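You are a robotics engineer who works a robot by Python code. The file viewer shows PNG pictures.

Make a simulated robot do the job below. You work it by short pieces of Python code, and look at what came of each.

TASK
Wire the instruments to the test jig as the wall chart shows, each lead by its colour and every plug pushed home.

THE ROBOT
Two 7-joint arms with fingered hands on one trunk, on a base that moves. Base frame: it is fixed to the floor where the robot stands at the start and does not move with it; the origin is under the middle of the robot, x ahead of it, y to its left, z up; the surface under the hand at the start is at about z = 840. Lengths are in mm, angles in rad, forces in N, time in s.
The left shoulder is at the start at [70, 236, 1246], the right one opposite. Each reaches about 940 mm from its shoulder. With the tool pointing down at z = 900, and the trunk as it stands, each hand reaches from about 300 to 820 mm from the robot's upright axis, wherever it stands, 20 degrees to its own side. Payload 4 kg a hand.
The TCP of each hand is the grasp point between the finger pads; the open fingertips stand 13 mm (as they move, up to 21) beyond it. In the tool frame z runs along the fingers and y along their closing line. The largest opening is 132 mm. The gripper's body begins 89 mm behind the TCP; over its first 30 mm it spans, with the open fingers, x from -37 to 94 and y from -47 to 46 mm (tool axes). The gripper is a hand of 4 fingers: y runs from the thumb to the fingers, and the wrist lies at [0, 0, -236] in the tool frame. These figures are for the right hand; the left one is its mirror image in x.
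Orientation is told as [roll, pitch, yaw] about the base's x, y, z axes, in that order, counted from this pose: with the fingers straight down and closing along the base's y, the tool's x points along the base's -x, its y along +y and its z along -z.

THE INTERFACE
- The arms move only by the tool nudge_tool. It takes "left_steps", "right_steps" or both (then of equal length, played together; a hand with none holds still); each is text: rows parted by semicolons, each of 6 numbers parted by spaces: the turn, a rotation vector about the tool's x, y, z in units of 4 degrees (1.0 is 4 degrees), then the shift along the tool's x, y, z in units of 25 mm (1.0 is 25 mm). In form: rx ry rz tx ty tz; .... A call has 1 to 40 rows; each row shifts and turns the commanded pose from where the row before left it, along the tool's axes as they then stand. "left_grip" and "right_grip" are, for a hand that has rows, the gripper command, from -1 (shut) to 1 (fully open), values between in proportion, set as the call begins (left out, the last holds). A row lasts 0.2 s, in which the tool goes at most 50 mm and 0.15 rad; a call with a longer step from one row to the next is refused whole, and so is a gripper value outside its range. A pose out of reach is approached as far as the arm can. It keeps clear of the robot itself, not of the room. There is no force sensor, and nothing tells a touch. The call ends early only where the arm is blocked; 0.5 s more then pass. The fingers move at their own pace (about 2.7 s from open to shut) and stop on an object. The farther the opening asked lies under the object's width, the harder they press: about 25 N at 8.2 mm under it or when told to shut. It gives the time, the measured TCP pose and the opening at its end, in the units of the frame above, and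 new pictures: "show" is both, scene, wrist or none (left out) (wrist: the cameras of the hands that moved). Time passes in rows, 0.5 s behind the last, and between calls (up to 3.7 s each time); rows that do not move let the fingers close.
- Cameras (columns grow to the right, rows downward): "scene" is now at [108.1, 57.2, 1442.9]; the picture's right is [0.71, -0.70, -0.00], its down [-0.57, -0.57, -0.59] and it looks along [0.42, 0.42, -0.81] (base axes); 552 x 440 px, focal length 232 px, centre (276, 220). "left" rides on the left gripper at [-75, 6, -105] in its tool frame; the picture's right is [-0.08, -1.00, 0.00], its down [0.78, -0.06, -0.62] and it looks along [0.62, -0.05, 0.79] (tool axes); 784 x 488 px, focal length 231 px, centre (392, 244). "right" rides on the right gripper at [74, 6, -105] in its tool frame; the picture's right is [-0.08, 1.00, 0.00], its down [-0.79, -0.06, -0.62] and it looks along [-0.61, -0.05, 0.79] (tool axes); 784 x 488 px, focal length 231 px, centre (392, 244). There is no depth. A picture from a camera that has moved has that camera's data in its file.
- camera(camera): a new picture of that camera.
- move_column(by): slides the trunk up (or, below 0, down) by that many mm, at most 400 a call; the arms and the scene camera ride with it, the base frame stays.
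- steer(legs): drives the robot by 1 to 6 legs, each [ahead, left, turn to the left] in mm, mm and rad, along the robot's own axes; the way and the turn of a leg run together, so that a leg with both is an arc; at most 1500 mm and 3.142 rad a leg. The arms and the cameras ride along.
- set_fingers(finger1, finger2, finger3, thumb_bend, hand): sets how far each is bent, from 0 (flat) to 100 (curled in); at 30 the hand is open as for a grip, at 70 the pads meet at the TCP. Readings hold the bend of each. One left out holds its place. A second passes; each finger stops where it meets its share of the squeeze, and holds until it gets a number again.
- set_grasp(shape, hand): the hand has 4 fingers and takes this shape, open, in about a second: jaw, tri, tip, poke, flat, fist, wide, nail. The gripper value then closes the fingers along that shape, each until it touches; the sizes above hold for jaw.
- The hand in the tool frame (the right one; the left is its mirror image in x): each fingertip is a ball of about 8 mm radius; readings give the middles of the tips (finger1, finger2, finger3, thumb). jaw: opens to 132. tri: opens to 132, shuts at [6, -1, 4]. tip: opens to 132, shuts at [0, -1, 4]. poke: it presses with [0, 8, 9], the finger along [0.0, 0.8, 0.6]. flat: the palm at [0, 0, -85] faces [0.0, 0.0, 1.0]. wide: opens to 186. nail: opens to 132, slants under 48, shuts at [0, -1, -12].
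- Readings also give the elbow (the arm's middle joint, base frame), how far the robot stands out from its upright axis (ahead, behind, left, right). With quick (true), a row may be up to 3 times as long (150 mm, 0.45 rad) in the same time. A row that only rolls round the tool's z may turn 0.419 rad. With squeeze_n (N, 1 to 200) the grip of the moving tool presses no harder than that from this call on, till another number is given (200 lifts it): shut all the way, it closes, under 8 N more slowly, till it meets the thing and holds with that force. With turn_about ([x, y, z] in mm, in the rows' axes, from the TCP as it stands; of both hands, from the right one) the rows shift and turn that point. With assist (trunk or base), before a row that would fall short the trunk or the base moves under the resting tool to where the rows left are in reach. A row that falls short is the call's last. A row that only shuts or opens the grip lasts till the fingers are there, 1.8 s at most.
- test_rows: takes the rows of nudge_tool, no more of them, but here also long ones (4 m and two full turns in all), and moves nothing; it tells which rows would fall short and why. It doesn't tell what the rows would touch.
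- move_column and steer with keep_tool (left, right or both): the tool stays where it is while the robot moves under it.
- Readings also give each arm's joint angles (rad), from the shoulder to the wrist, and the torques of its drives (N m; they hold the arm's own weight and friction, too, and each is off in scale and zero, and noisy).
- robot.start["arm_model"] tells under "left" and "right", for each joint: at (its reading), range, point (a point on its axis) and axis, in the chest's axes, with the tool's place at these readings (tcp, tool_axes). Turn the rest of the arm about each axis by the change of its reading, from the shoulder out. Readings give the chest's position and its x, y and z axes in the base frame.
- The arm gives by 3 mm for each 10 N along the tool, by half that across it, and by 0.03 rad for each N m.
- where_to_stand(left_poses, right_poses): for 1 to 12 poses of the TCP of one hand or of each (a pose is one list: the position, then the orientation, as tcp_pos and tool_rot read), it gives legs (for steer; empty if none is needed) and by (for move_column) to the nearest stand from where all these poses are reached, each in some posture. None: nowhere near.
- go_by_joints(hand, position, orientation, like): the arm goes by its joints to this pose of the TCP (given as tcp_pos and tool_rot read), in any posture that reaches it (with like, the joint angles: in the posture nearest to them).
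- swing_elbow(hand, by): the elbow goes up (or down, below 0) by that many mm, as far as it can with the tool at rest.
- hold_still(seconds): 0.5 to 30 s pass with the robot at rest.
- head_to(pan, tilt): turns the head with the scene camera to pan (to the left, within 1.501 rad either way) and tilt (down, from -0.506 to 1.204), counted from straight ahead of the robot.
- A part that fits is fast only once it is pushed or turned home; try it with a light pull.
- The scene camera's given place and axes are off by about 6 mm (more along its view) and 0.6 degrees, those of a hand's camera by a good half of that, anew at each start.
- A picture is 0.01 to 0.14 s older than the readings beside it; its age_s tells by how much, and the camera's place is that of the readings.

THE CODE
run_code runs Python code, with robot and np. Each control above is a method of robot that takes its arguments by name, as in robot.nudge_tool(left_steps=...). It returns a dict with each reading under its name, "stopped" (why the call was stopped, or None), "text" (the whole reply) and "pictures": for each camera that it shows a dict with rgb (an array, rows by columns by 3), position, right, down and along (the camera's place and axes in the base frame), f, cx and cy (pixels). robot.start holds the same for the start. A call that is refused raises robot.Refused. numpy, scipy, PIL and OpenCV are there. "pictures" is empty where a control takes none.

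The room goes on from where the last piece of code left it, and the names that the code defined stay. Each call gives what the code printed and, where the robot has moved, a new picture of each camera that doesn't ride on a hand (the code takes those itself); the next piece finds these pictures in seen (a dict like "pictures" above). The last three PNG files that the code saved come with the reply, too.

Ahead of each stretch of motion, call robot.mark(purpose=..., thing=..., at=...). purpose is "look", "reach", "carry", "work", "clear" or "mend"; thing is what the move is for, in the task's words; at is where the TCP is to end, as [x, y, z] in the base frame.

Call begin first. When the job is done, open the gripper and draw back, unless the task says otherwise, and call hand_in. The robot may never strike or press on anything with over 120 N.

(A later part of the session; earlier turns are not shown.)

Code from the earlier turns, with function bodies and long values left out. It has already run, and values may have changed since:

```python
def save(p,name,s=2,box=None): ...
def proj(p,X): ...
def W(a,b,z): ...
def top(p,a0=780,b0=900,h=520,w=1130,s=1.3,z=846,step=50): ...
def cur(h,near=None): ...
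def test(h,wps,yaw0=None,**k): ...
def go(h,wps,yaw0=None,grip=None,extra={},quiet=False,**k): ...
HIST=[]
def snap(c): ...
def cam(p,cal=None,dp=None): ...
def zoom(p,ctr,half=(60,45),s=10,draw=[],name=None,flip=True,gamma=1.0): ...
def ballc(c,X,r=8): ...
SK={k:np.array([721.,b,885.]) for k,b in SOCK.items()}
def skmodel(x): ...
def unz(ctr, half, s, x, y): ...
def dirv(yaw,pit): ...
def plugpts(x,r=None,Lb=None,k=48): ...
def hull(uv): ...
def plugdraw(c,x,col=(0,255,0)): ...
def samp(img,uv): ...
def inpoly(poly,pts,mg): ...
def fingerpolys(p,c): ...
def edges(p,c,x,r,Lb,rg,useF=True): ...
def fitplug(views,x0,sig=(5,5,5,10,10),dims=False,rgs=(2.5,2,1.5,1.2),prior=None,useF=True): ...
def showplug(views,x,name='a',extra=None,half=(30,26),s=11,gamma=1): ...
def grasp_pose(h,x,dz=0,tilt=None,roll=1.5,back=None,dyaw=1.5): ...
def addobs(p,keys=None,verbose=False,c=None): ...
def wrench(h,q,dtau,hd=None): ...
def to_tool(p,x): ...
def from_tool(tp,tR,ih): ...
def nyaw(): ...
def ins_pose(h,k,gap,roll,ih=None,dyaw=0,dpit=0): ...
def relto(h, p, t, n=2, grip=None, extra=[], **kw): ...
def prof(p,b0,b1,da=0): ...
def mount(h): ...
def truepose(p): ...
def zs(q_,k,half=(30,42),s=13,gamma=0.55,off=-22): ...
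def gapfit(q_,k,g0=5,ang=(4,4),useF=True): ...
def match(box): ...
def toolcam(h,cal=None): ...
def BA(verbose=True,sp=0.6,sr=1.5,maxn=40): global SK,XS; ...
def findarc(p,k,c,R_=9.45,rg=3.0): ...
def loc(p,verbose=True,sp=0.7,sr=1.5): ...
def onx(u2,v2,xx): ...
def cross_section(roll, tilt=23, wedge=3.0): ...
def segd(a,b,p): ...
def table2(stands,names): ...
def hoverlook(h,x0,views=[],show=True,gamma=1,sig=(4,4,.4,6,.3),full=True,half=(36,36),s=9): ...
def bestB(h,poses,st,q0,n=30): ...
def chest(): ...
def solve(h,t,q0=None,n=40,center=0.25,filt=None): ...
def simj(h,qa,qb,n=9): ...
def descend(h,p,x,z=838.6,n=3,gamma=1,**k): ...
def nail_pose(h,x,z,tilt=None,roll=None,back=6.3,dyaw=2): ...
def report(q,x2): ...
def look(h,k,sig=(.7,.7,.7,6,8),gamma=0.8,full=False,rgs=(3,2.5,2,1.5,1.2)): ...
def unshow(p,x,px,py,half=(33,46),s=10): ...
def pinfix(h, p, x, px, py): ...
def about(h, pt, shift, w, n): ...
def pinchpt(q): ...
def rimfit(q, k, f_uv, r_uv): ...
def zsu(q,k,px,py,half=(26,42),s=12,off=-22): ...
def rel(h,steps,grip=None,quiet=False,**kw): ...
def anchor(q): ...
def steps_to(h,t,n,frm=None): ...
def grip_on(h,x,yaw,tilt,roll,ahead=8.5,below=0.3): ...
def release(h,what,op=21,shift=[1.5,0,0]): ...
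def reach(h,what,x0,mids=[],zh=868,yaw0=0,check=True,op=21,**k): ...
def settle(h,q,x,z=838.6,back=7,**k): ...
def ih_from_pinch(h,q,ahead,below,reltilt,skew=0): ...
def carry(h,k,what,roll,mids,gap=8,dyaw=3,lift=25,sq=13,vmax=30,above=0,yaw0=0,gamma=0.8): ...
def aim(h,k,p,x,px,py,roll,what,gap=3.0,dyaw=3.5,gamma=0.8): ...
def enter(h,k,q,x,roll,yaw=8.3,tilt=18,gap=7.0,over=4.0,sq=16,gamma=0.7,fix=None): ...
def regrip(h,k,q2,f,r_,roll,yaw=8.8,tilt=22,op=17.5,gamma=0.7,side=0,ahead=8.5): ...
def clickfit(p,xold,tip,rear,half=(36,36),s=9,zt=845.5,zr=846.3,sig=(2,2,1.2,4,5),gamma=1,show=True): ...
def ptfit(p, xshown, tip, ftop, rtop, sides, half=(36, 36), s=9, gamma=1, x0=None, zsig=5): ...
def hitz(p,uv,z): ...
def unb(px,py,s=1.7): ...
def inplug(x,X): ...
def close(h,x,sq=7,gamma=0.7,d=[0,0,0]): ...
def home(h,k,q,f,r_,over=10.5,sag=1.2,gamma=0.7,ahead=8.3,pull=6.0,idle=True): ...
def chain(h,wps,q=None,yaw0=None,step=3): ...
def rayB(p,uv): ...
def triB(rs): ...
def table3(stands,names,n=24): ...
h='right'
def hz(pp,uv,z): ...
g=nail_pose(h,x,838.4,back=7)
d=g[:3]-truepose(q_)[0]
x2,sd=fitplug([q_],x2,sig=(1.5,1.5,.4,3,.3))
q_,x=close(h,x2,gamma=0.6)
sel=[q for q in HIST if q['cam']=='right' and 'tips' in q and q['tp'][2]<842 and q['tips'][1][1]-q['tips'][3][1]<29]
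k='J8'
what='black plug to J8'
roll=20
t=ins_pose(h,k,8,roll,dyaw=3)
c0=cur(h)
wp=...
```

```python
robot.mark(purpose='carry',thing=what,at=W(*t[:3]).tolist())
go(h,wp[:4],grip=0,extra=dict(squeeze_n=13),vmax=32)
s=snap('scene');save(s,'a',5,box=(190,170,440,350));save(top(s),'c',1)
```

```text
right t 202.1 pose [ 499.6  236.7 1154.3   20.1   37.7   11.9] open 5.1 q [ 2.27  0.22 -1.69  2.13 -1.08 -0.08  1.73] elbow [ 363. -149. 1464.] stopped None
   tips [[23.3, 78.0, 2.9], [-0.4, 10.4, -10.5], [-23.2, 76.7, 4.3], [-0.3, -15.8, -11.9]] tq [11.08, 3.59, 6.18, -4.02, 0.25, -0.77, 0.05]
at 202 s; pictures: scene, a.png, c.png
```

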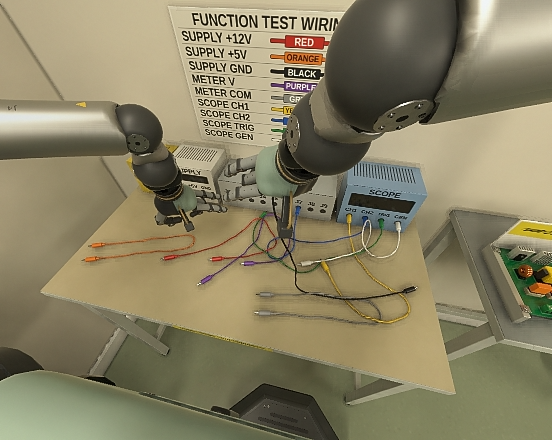

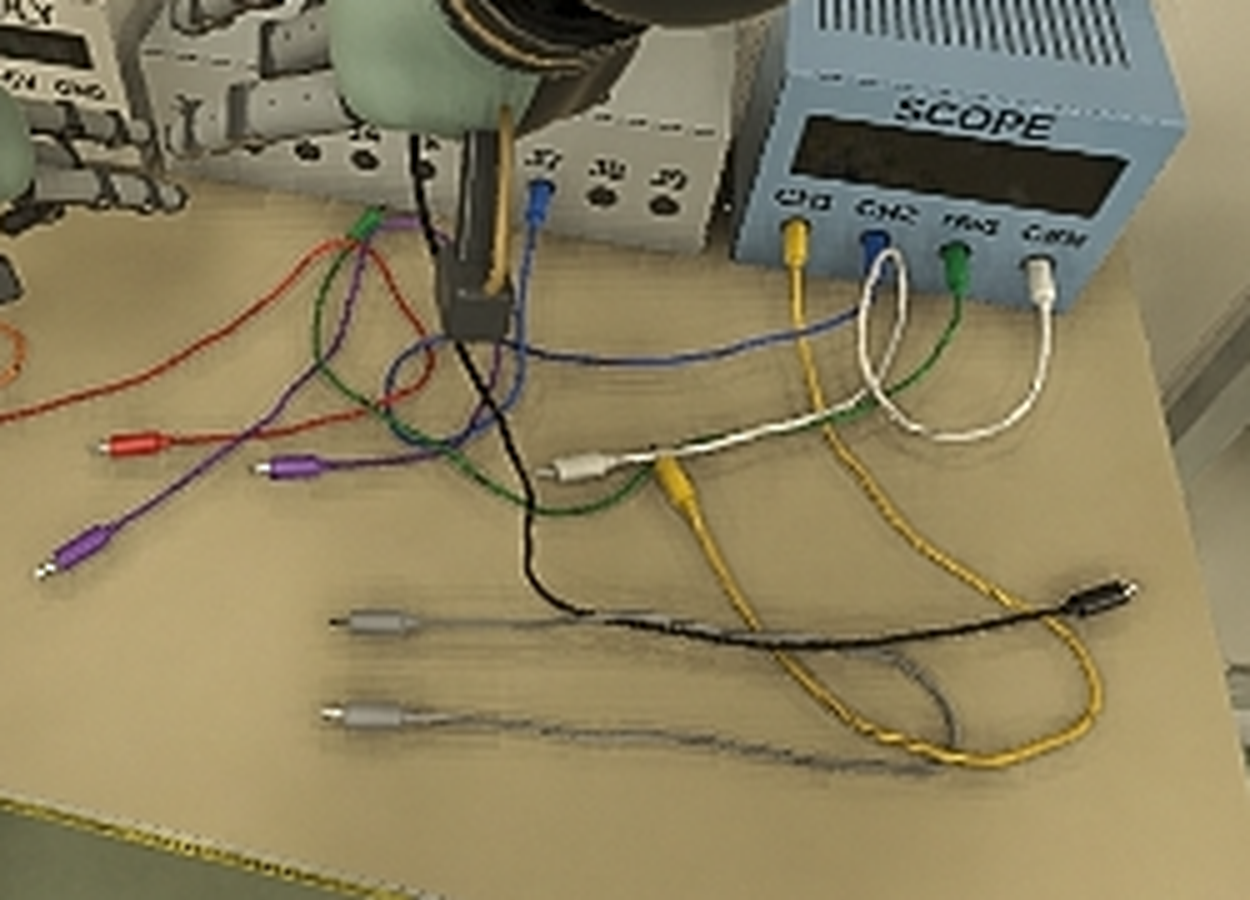

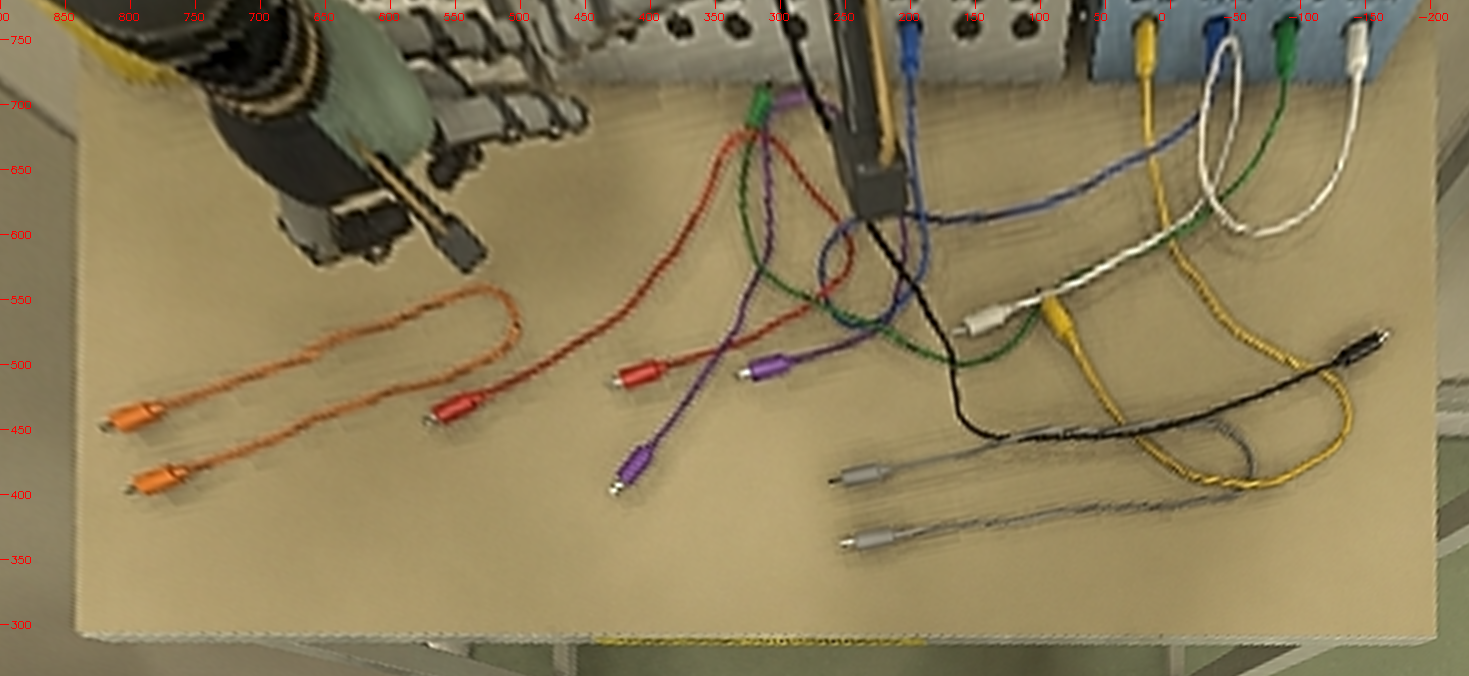

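```python
go(h,[np.array([545,265,1050,12,27,16]),np.array([612,225,950,6,17,20]),t+[-24,0,8,0,0,0],t],vmax=30)
p,x,e=look(h,k,full=True,gamma=0.6)
s=snap('scene');save(top(s),'c',1)
```

```text
right t 206.6 pose [684.9 157.7 882.2   3.4  15.2  19.5] open 5.4 q [ 1.71  0.23 -2.08  1.37 -0.7   0.12  1.21] elbow [ 441. -154. 1282.] stopped None
   tips [[23.3, 78.0, 2.9], [0.2, 8.6, -10.7], [-23.2, 76.7, 4.3], [-0.3, -15.8, -11.9]] tq [16.98, 0.76, 7.17, -1.77, 0.84, -0.23, 0.1]
loc [ 0.53  0.18 -1.01  2.4   0.13 -0.38] {'P5': [-0.1, -0.0], 'GND': [-0.4, -0.1], 'J1': [0.2, 0.0], 'J2': [0.2, 0.1], 'J3': [0.1, 0.1], 'J5*': [-0.3, 0.0], 'J6*': [-0.3, 0.2], 'J8*': [-0.2, 0.0], 'J9*': [-0.2, -0.1], 'CH1*': [-0.2, -0.1], 'CH2*': [0.2, -0.3]}
moved in hand [-0.48  0.36 -0.02 -0.01  4.89] sd [0.46 0.13 0.36 0.34 0.76]
true [685.22 157.46 881.12] plug [688.66 153.62 887.13   1.95   5.11] ahead of pinch 5.8 side 1.0 below 4.4 skew 0.3 rel tilt 10.1
tip - socket [-8.06 -0.24  4.66]
at 207 s; pictures: scene, a.png, b.png, c.png
```

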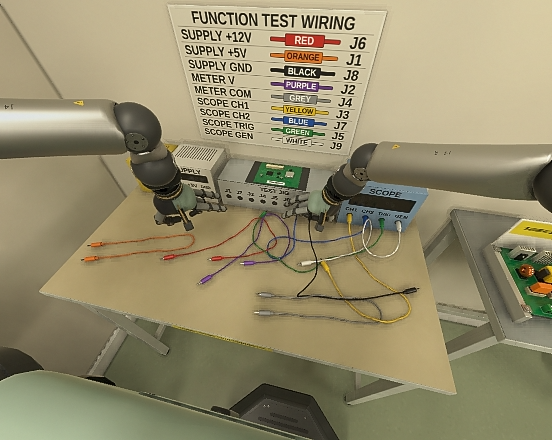

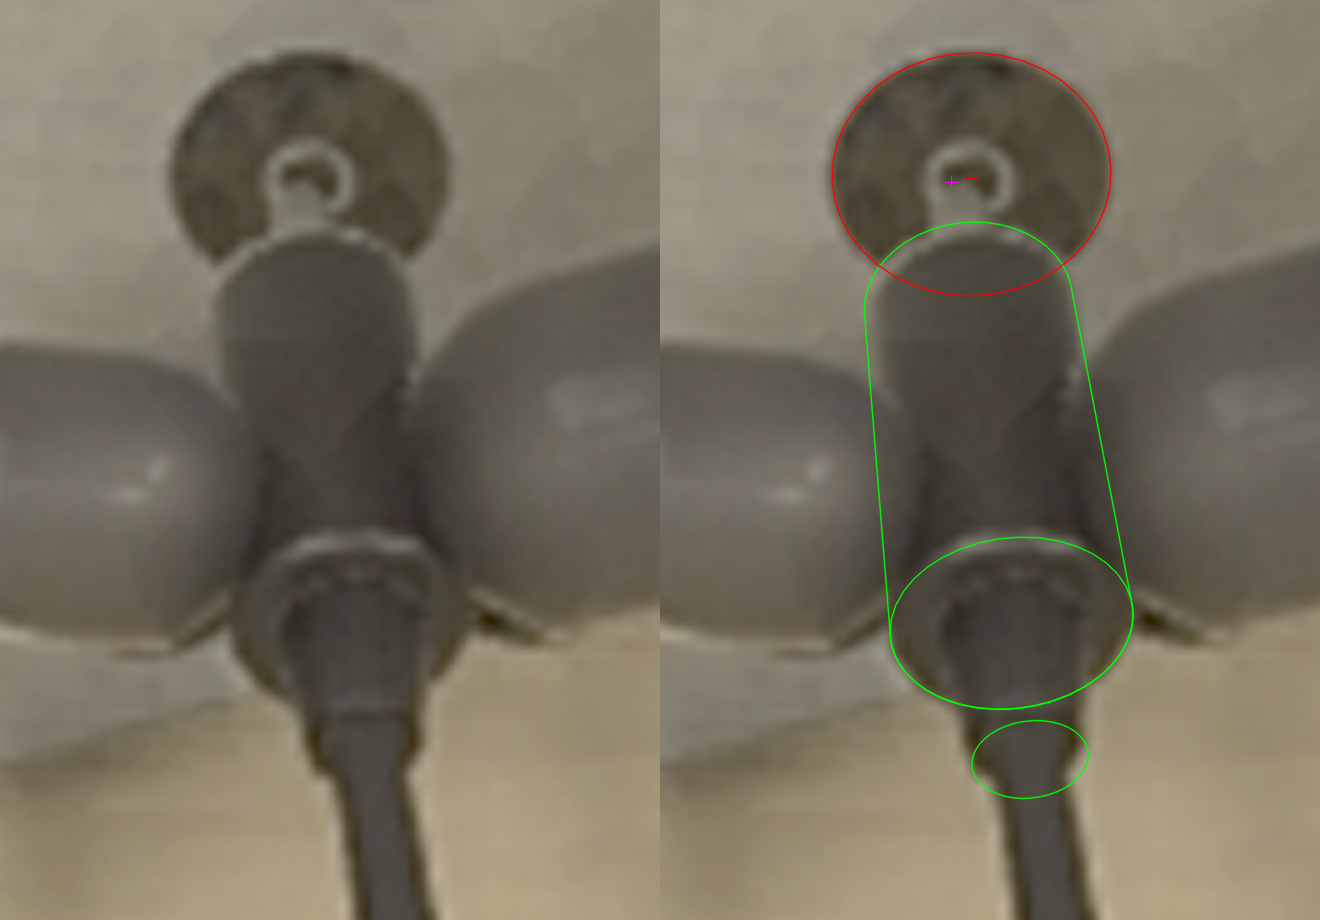

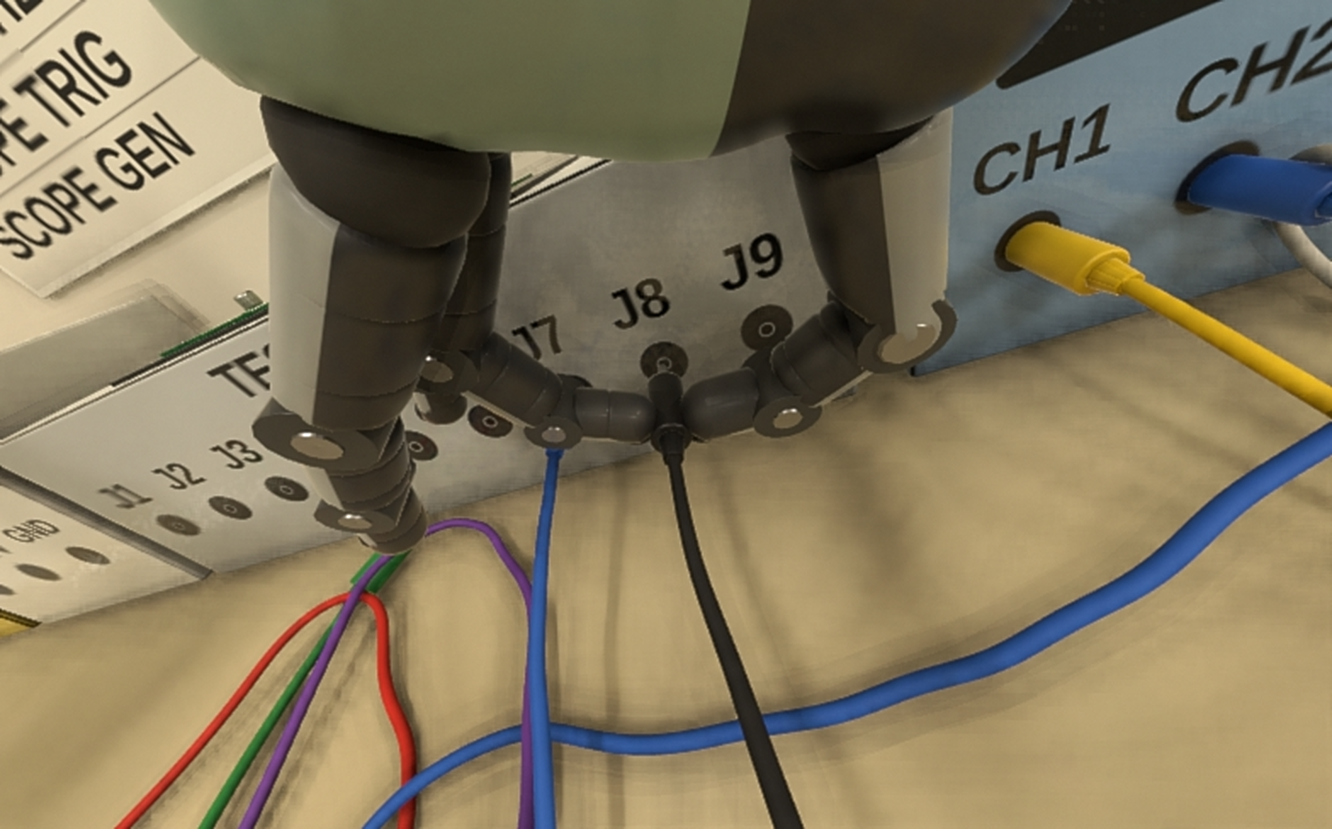

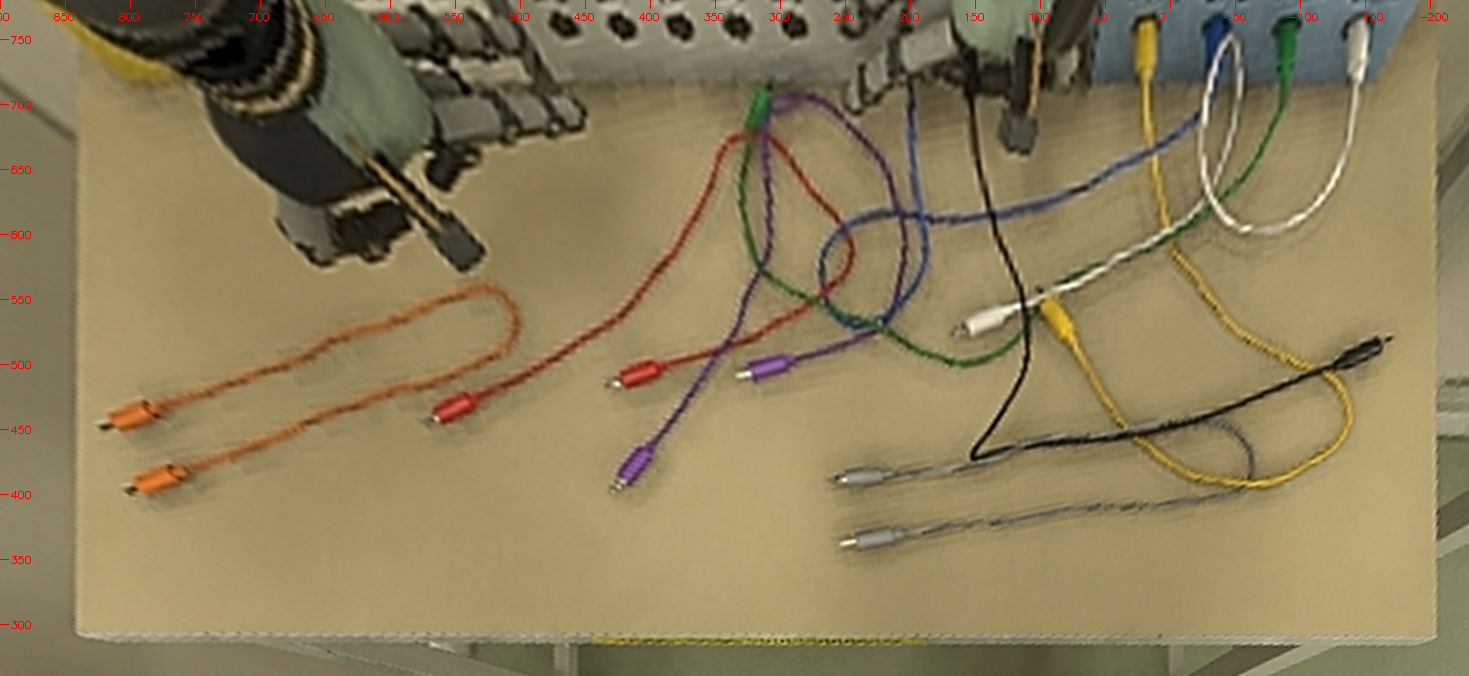

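```python
p,x=aim(h,k,p,x,296,198,roll,what,gamma=0.6)
tp,tR=truepose(p)
for i,t_ in enumerate(p['tips']): print(i,t_,tp+tR@t_)
print('finger joint',tp+tR@np.array([0,33,-13]))
```

```text
plug [688.69 153.67 886.72   2.16   3.33] tip [714.87 154.66 888.24]
delta [ 4.94 -0.07 -3.4 ]
right t 207.3 pose [690.  156.3 877.4   3.9  15.2  20.1] open 5.4 q [ 1.7   0.22 -2.08  1.34 -0.69  0.13  1.19] elbow [ 441. -154. 1277.] stopped None
   tips [[23.3, 78.0, 2.9], [0.2, 8.6, -10.7], [-23.2, 76.7, 4.3], [-0.3, -15.8, -11.9]] tq [17.21, -0.22, 7.1, -1.9, 0.78, -0.18, 0.07]
tip - socket [-3.39 -0.85  0.04] [693.27 152.69 883.37   2.63   3.22]
0 [23.3 78.   2.9] [662.94 231.2  896.16]
1 [  0.2   8.6 -10.7] [686.43 160.84 890.41]
2 [-23.2  76.7   4.3] [708.39 229.29 905.99]
3 [ -0.3 -15.8 -11.9] [688.18 137.55 883.25]
finger joint [684.52 182.91 900.91]
at 207 s; pictures: scene, a.png
```

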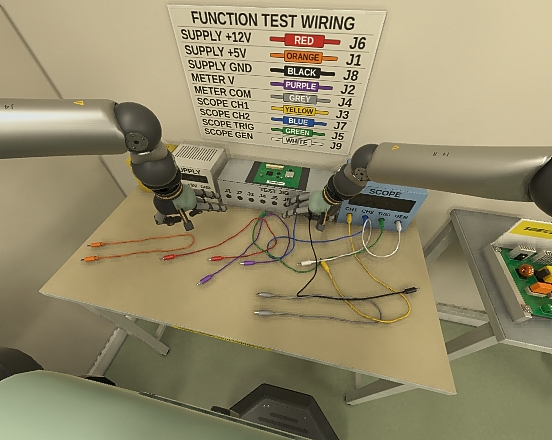

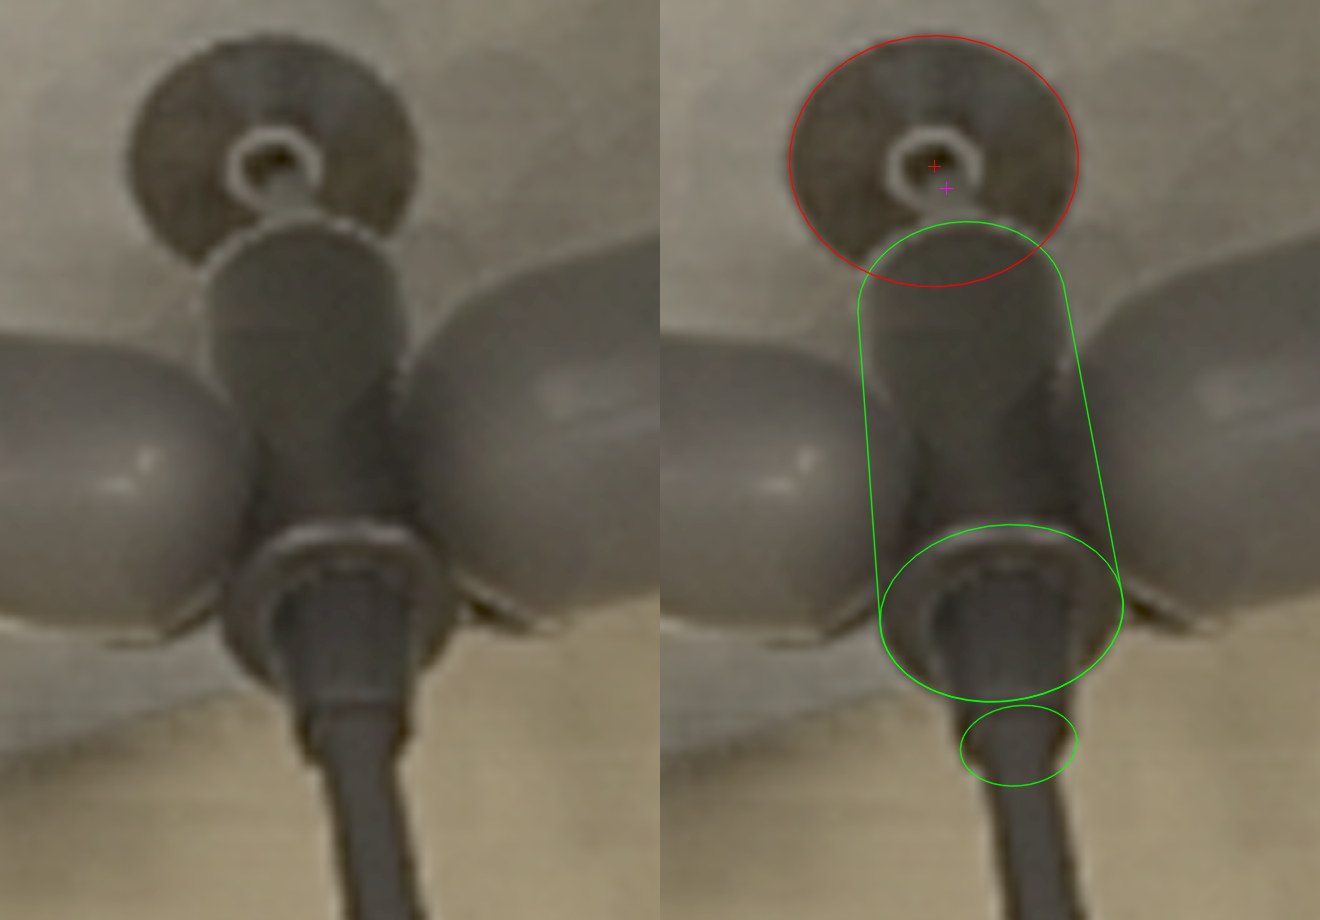

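```python
p2=enter(h,k,p,x,roll,yaw=8.5,tilt=17,gamma=0.6)
tp,tR=truepose(p2)
for i,t_ in enumerate(p2['tips']): print(i,t_,tp+tR@t_)
```

```text
right t 208.8 pose [699.6 157.3 879.    8.4  16.6  19.8] open 4.5 q [ 1.7   0.21 -2.09  1.3  -0.66  0.18  1.11] elbow [ 440. -152. 1275.] stopped None
   tips [[22.7, 76.5, 2.5], [0.3, 9.4, -10.9], [-23.2, 76.7, 4.3], [-0.3, -15.8, -11.9]] tq [19.12, 0.22, 8.46, -4.56, 2.18, -1.2, 0.02]
[699.08 157.86 878.61] cmd [702.92 159.39 880.65] [27.0, 74.0, 27.0, 89.0]
0 [22.7 76.5  2.5] [667.37 228.98 896.22]
1 [  0.3   9.4 -10.9] [694.93 162.63 891.55]
2 [-23.2  76.7   4.3] [711.93 231.79 907.03]
3 [ -0.3 -15.8 -11.9] [698.72 138.84 884.05]
at 209 s; pictures: scene, a.png
```

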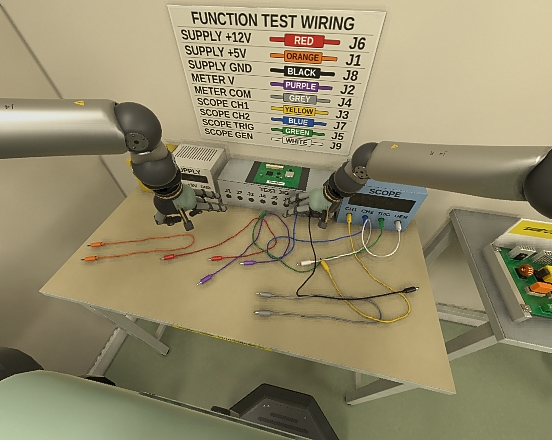

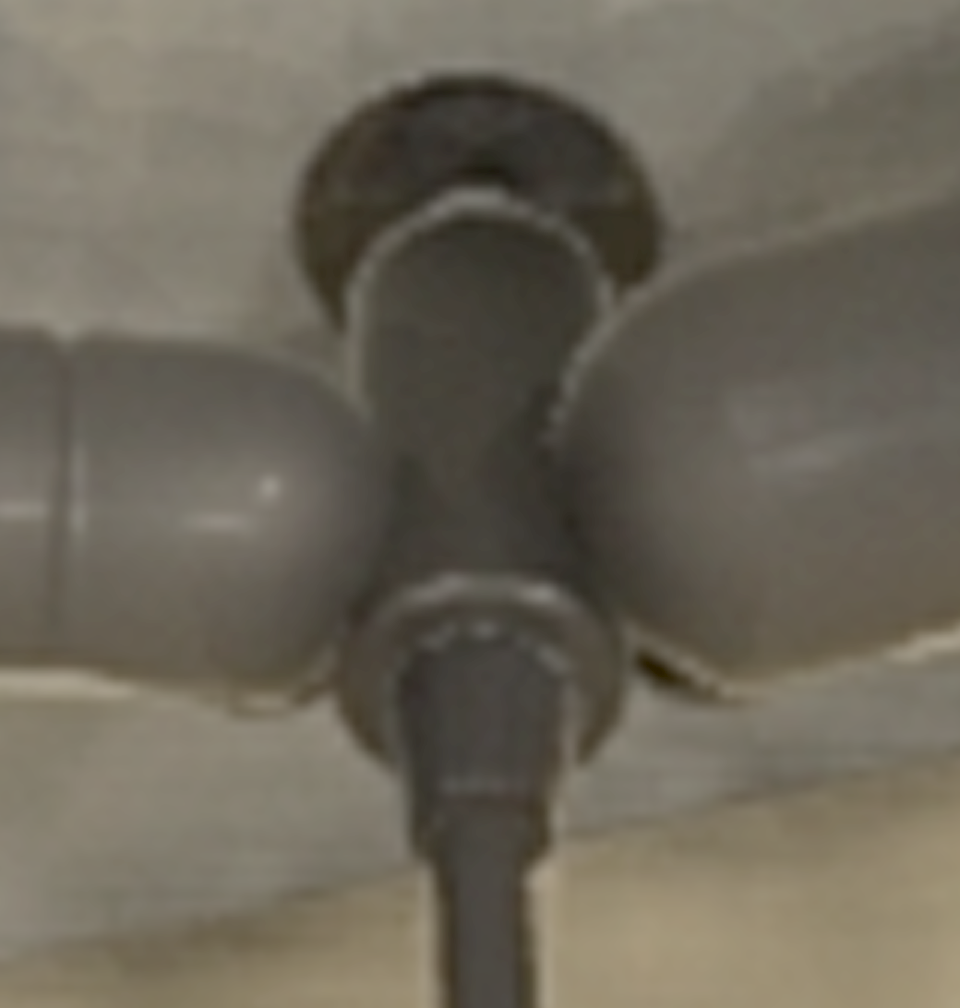

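```python
xr=rimfit(p2,k,zsu(p2,k,478,197,(40,42)),zsu(p2,k,485,588,(40,42)));report(p2,xr)
showplug([p2],xr,'a',half=(33,46),s=10,gamma=0.6)
print(proj(cam(p2,dp=p2['dp']),SK[k])-p2['all'].get(k,0),p2['all'].keys(),p2['dp'])
```

```text
gap 5.3 yaw 2.0 pitch 4.6 res [-0.01  0.    0.   -0.  ]
true [699.08 157.86 878.61] plug [704.33 154.09 883.32   2.02   4.59] ahead of pinch 7.3 side 0.4 below 5.8 skew -4.4 rel tilt 10.1
[-0.07  0.05] dict_keys(['P12', 'P5', 'GND', 'J1', 'J2', 'J3', 'J5', 'J6', 'J8', 'J9', 'CH1']) [-0.4   0.28  0.27  0.83 -0.06  0.08]
at 209 s; pictures: a.png
```

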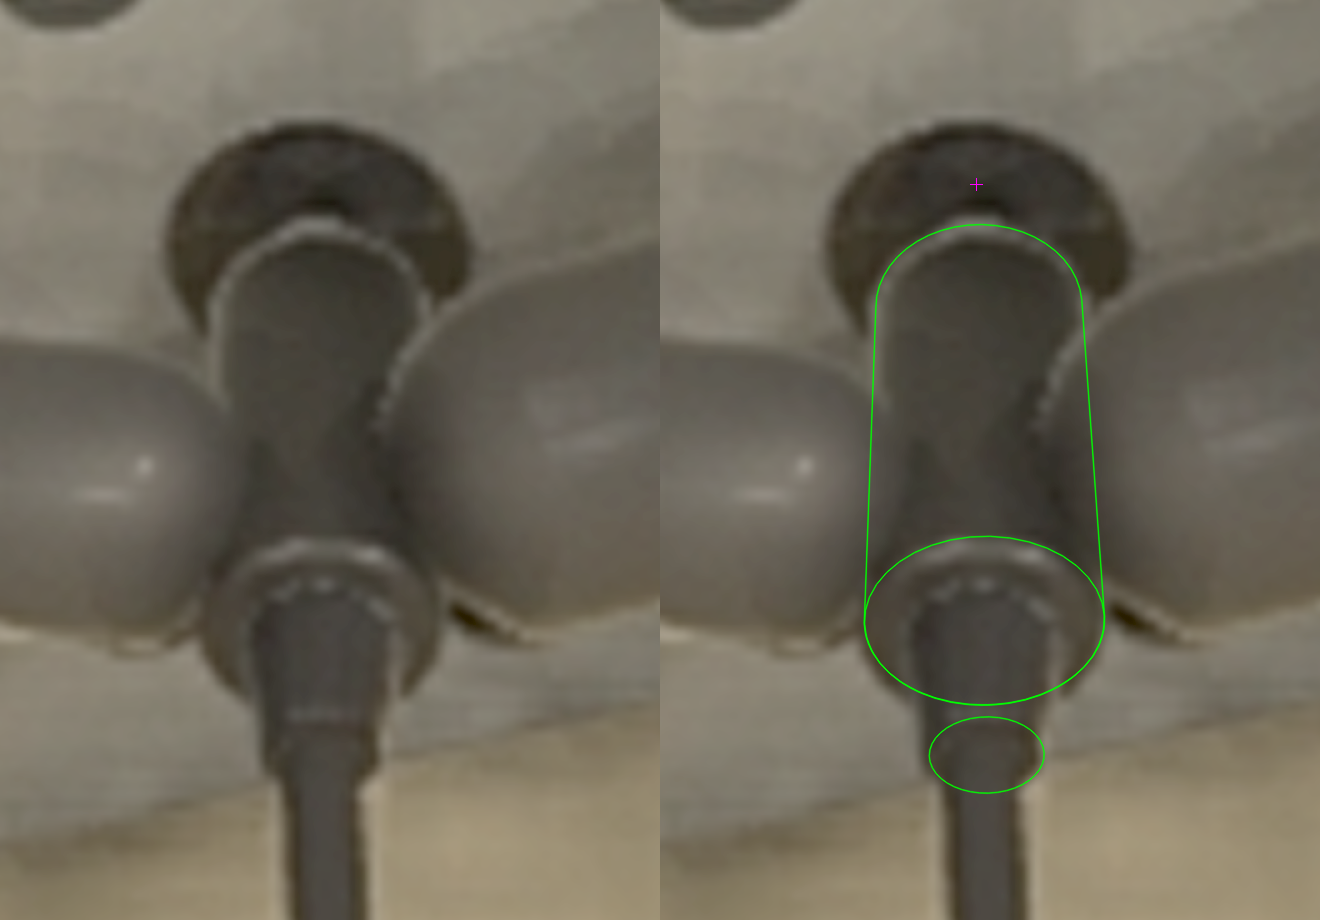

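```python
roll=22
p4=regrip(h,k,p2,(478,197),(485,588),roll,yaw=8.5,gamma=0.6)
save(p4['rgb'][::-1,::-1],'b',1.4)
```

```text
gap 5.3 yaw 2.0 pitch 4.6 res [-0.01  0.    0.   -0.  ]
true [699.08 157.86 878.61] plug [704.33 154.09 883.32   2.02   4.59] ahead of pinch 7.3 side 0.4 below 5.8 skew -4.4 rel tilt 10.1
right t 210.6 pose [699.2 161.3 872.6   8.6  21.9  22.2] open 18.2 q [ 1.67  0.27 -2.08  1.39 -0.58  0.03  1.11] elbow [ 437. -171. 1263.] stopped None
   tips [[23.1, 101.5, -12.9], [-0.4, 16.8, -10.8], [-23.1, 102.8, -11.6], [0.3, -18.0, -11.4]] tq [16.69, 0.35, 7.42, -1.7, 1.05, -0.24, 0.02]
true [699.54 160.85 873.01] miss [ 0.04 -0.47  0.36]
at 211 s; pictures: scene, a.png, b.png
```

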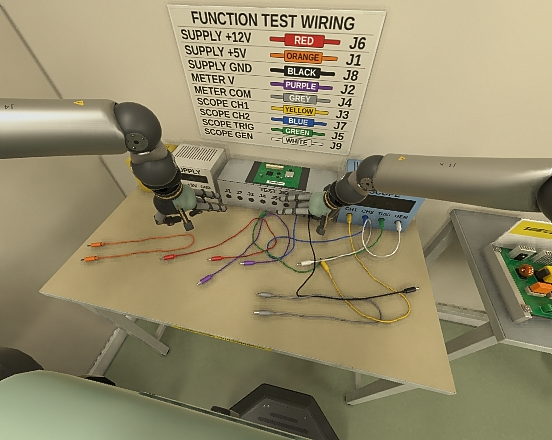

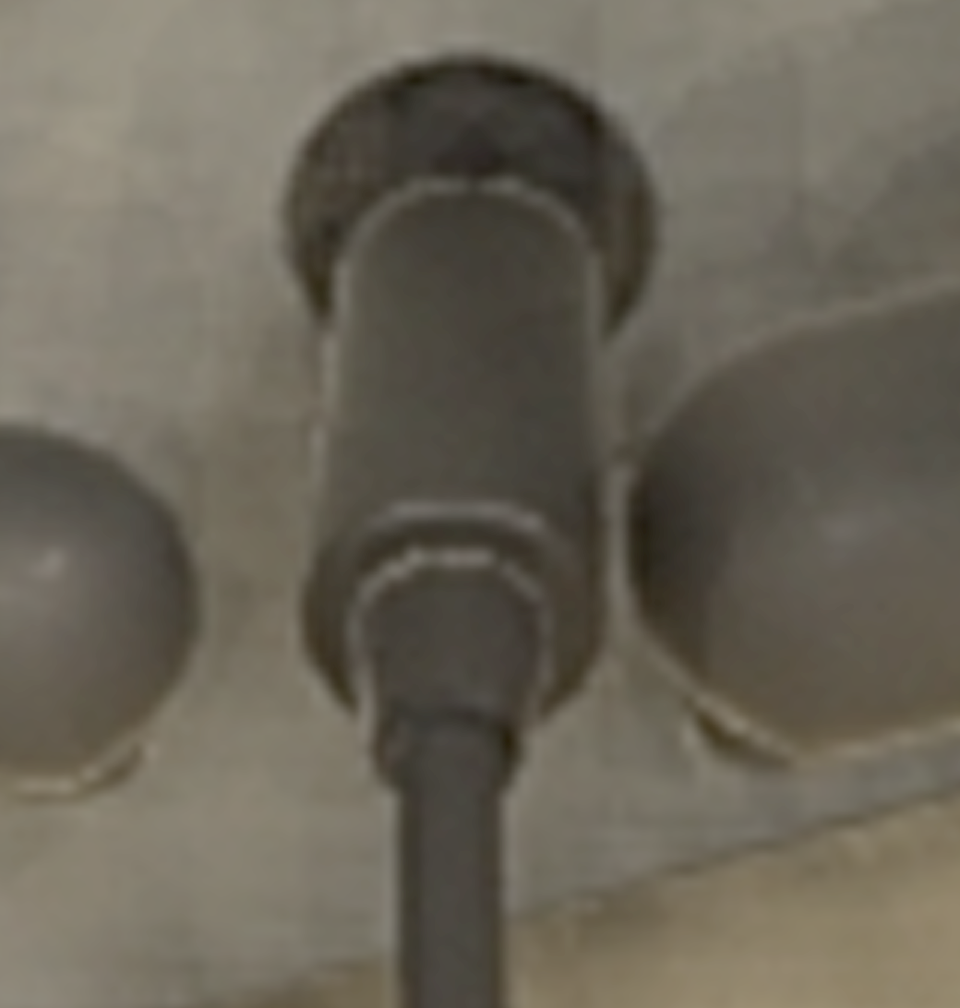

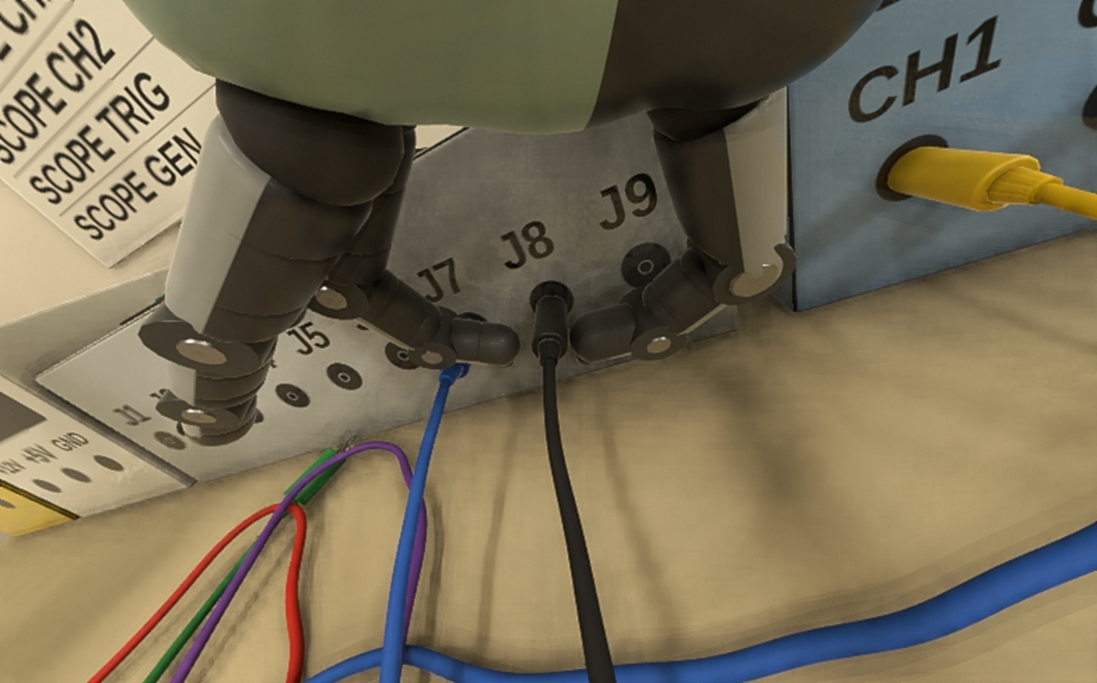

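```python
p6,p8=home(h,k,p4,(468,178),(455,510),gamma=0.6)
```

```text
gap 6.2 yaw 0.8 pitch 3.4 res [ 0.02  0.   -0.   -0.  ]
true [699.54 160.85 873.01] plug [703.43 154.48 883.66   0.8    3.36] ahead of pinch 7.4 side -1.7 below -1.4 skew -6.0 rel tilt 15.9
fix [-0.67 -0.22  0.83]
home at [706.8  160.74 875.46]
idle finger 3 clear 1.4337376953674266 [11.0, 74.0, 11.0, 91.0]
right t 214.2 pose [707.6 161.4 872.1   8.5  21.6  21.5] open 88.5 q [ 1.66  0.24 -2.08  1.33 -0.6   0.06  1.1 ] elbow [ 442. -160. 1261.] stopped None
   tips [[22.8, 86.4, -1.2], [0.0, 9.8, -11.7], [-22.8, 104.1, -13.0], [0.0, -14.0, -14.3]] tq [24.2, 4.45, 10.32, -8.39, 3.49, -4.03, 0.05]
[707.62 161.17 871.69] [17.0, 74.0, 0.0, 91.0]
right t 215.2 pose [705.8 160.9 872.    8.4  22.4  21.7] open 88.4 q [ 1.66  0.26 -2.09  1.37 -0.58  0.03  1.11] elbow [ 440. -167. 1265.] stopped None
   tips [[22.8, 86.4, -1.2], [0.0, 9.8, -11.7], [-22.8, 104.1, -13.0], [0.0, -14.0, -14.3]] tq [15.78, -0.26, 6.32, 0.93, -0.14, 1.26, 0.03]
[705.82 160.14 871.65]
at 215 s; pictures: scene, a.png
```

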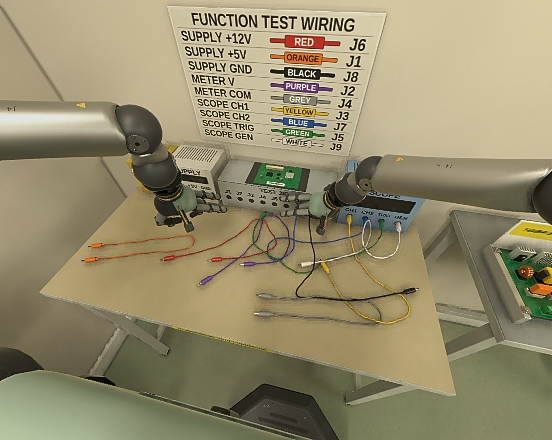

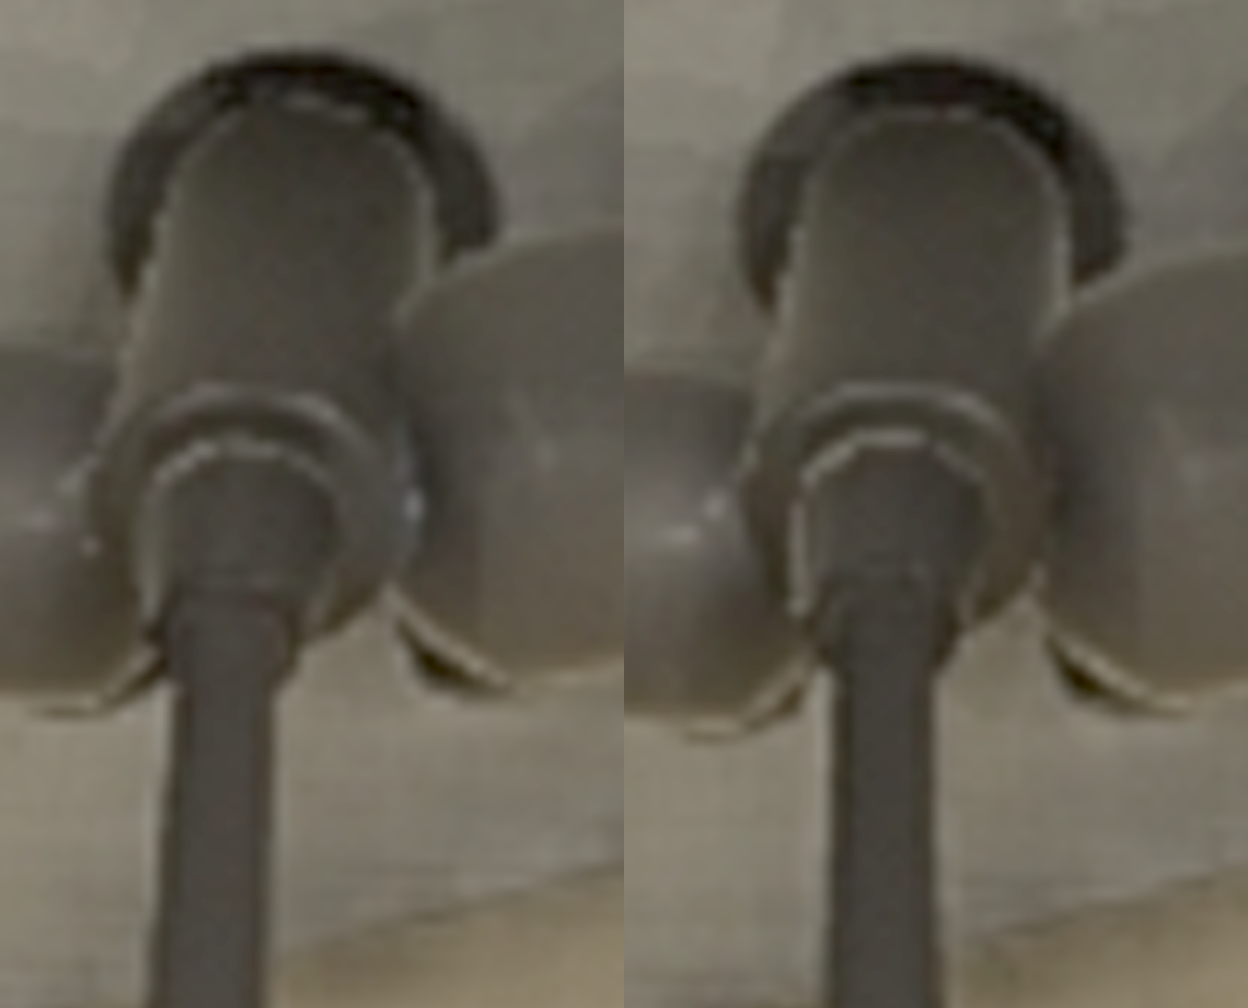

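```python
release(h,'black plug in J8',op=18,shift=[3.5,0,0])
x0=[535,140,846.3,113,0]
c0=cur(h);hov=nail_pose(h,x0,876)
wp=[c0+[-22,-4,40,0,0,0],np.array([600,140,950,45,18,10]),hov+[5,0,55,-15,0,0],hov]
r=test(h,wp+[hov+[0,0,-37,0,0,0]])
if r['text'].startswith('every'):
    robot.mark(purpose='reach',thing='white plug',at=W(*hov[:2],840).tolist())
    go(h,wp,grip=21)
    p,x=hoverlook(h,x0,sig=(6,6,.4,8,.3))
```

```text
17 rows
every row is in reach
right fingertips at the last pose, as now bent (base frame): [[406.0, 218.0, 847.0], [450.0, 291.0, 850.0], [374.0, 248.0, 862.0], [476.0, 315.0, 850.0]]
right t 220.6 pose [533.5 139.6 876.4 115.   16.4   3.5] open 20.4 q [ 1.86  0.18 -2.24  1.59 -0.72  0.48 -0.52] elbow [ 434. -140. 1331.] stopped None
   tips [[23.3, 101.1, -11.2], [0.2, 19.1, -10.9], [-23.2, 102.7, -12.3], [-0.5, -20.6, -12.6]] tq [15.62, 1.43, 6.03, -2.14, 0.4, 0.16, 0.08]
loc [-0.82  1.48  0.31  1.02 -0.32 -0.65] {'COM': [0.4, 0.5], 'P12': [-0.1, -0.0], 'P5': [-0.1, -0.1], 'GND': [-0.0, -0.3], 'J1': [-0.1, 0.0], 'J2': [0.0, 0.0], 'J3': [-0.0, 0.1], 'J4': [-0.0, 0.1], 'J5': [0.1, -0.1], 'J6': [0.0, 0.0]}
plug [537.73 134.22 846.77 108.92   0.08] [0.14 0.33 0.36 0.42 0.29] vs guess [ 2.73 -5.78  0.47 -4.08  0.08]
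at 221 s; pictures: scene, a.png, b.png
```

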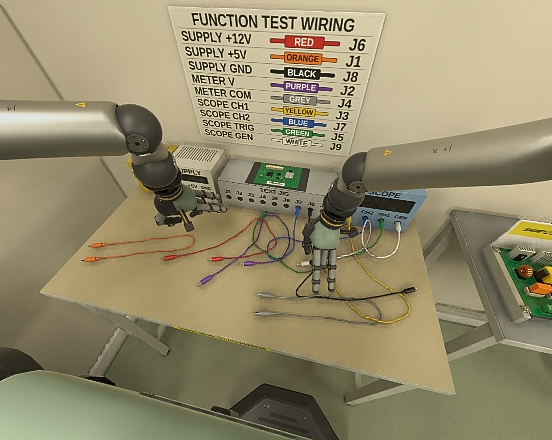

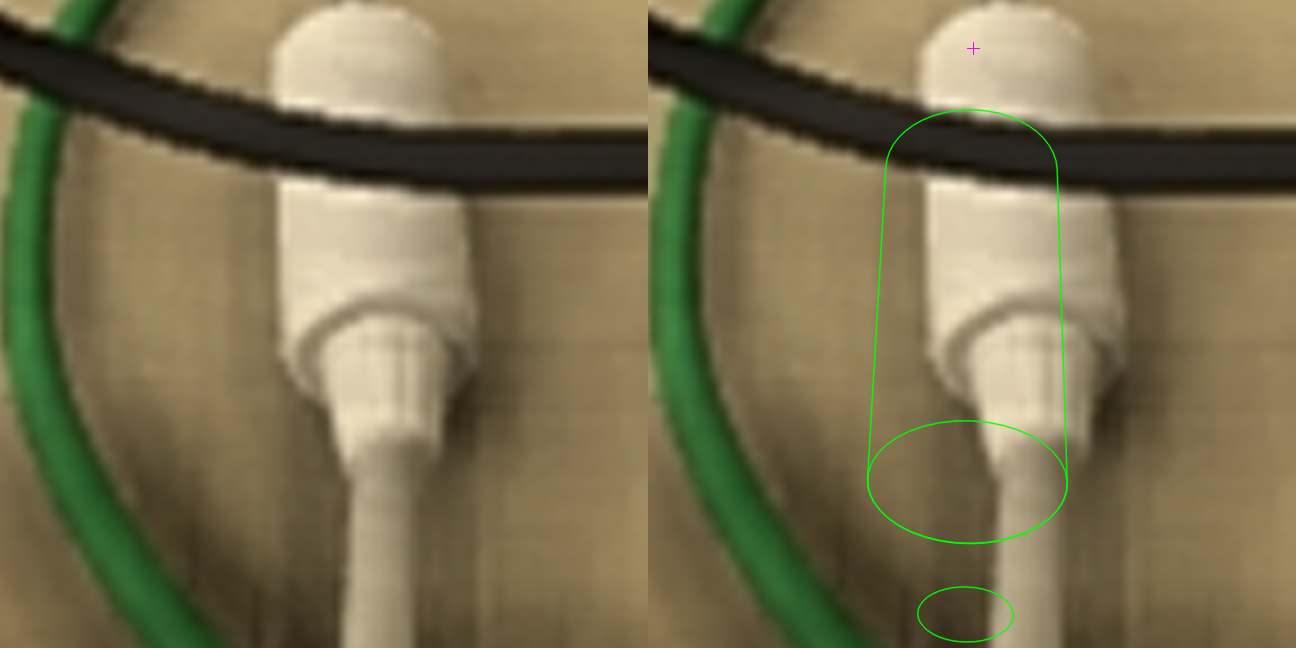

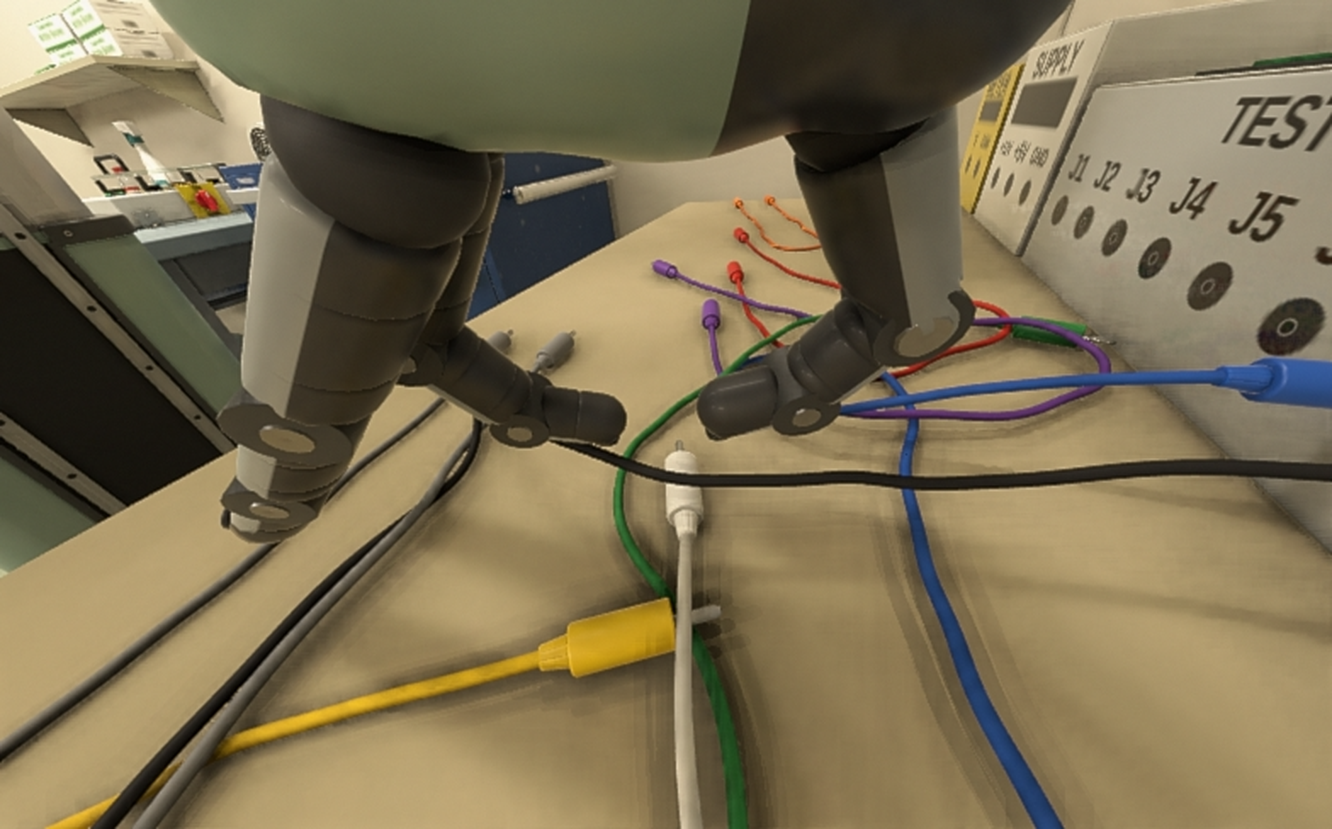

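```python
x=np.r_[x[:3]+dirv(112,0)*10+np.array([3,1,0]),112,0];x[2]=846.3
showplug([p],x,'a',half=(36,36),s=9)
```

```text
at 221 s; pictures: a.png
```

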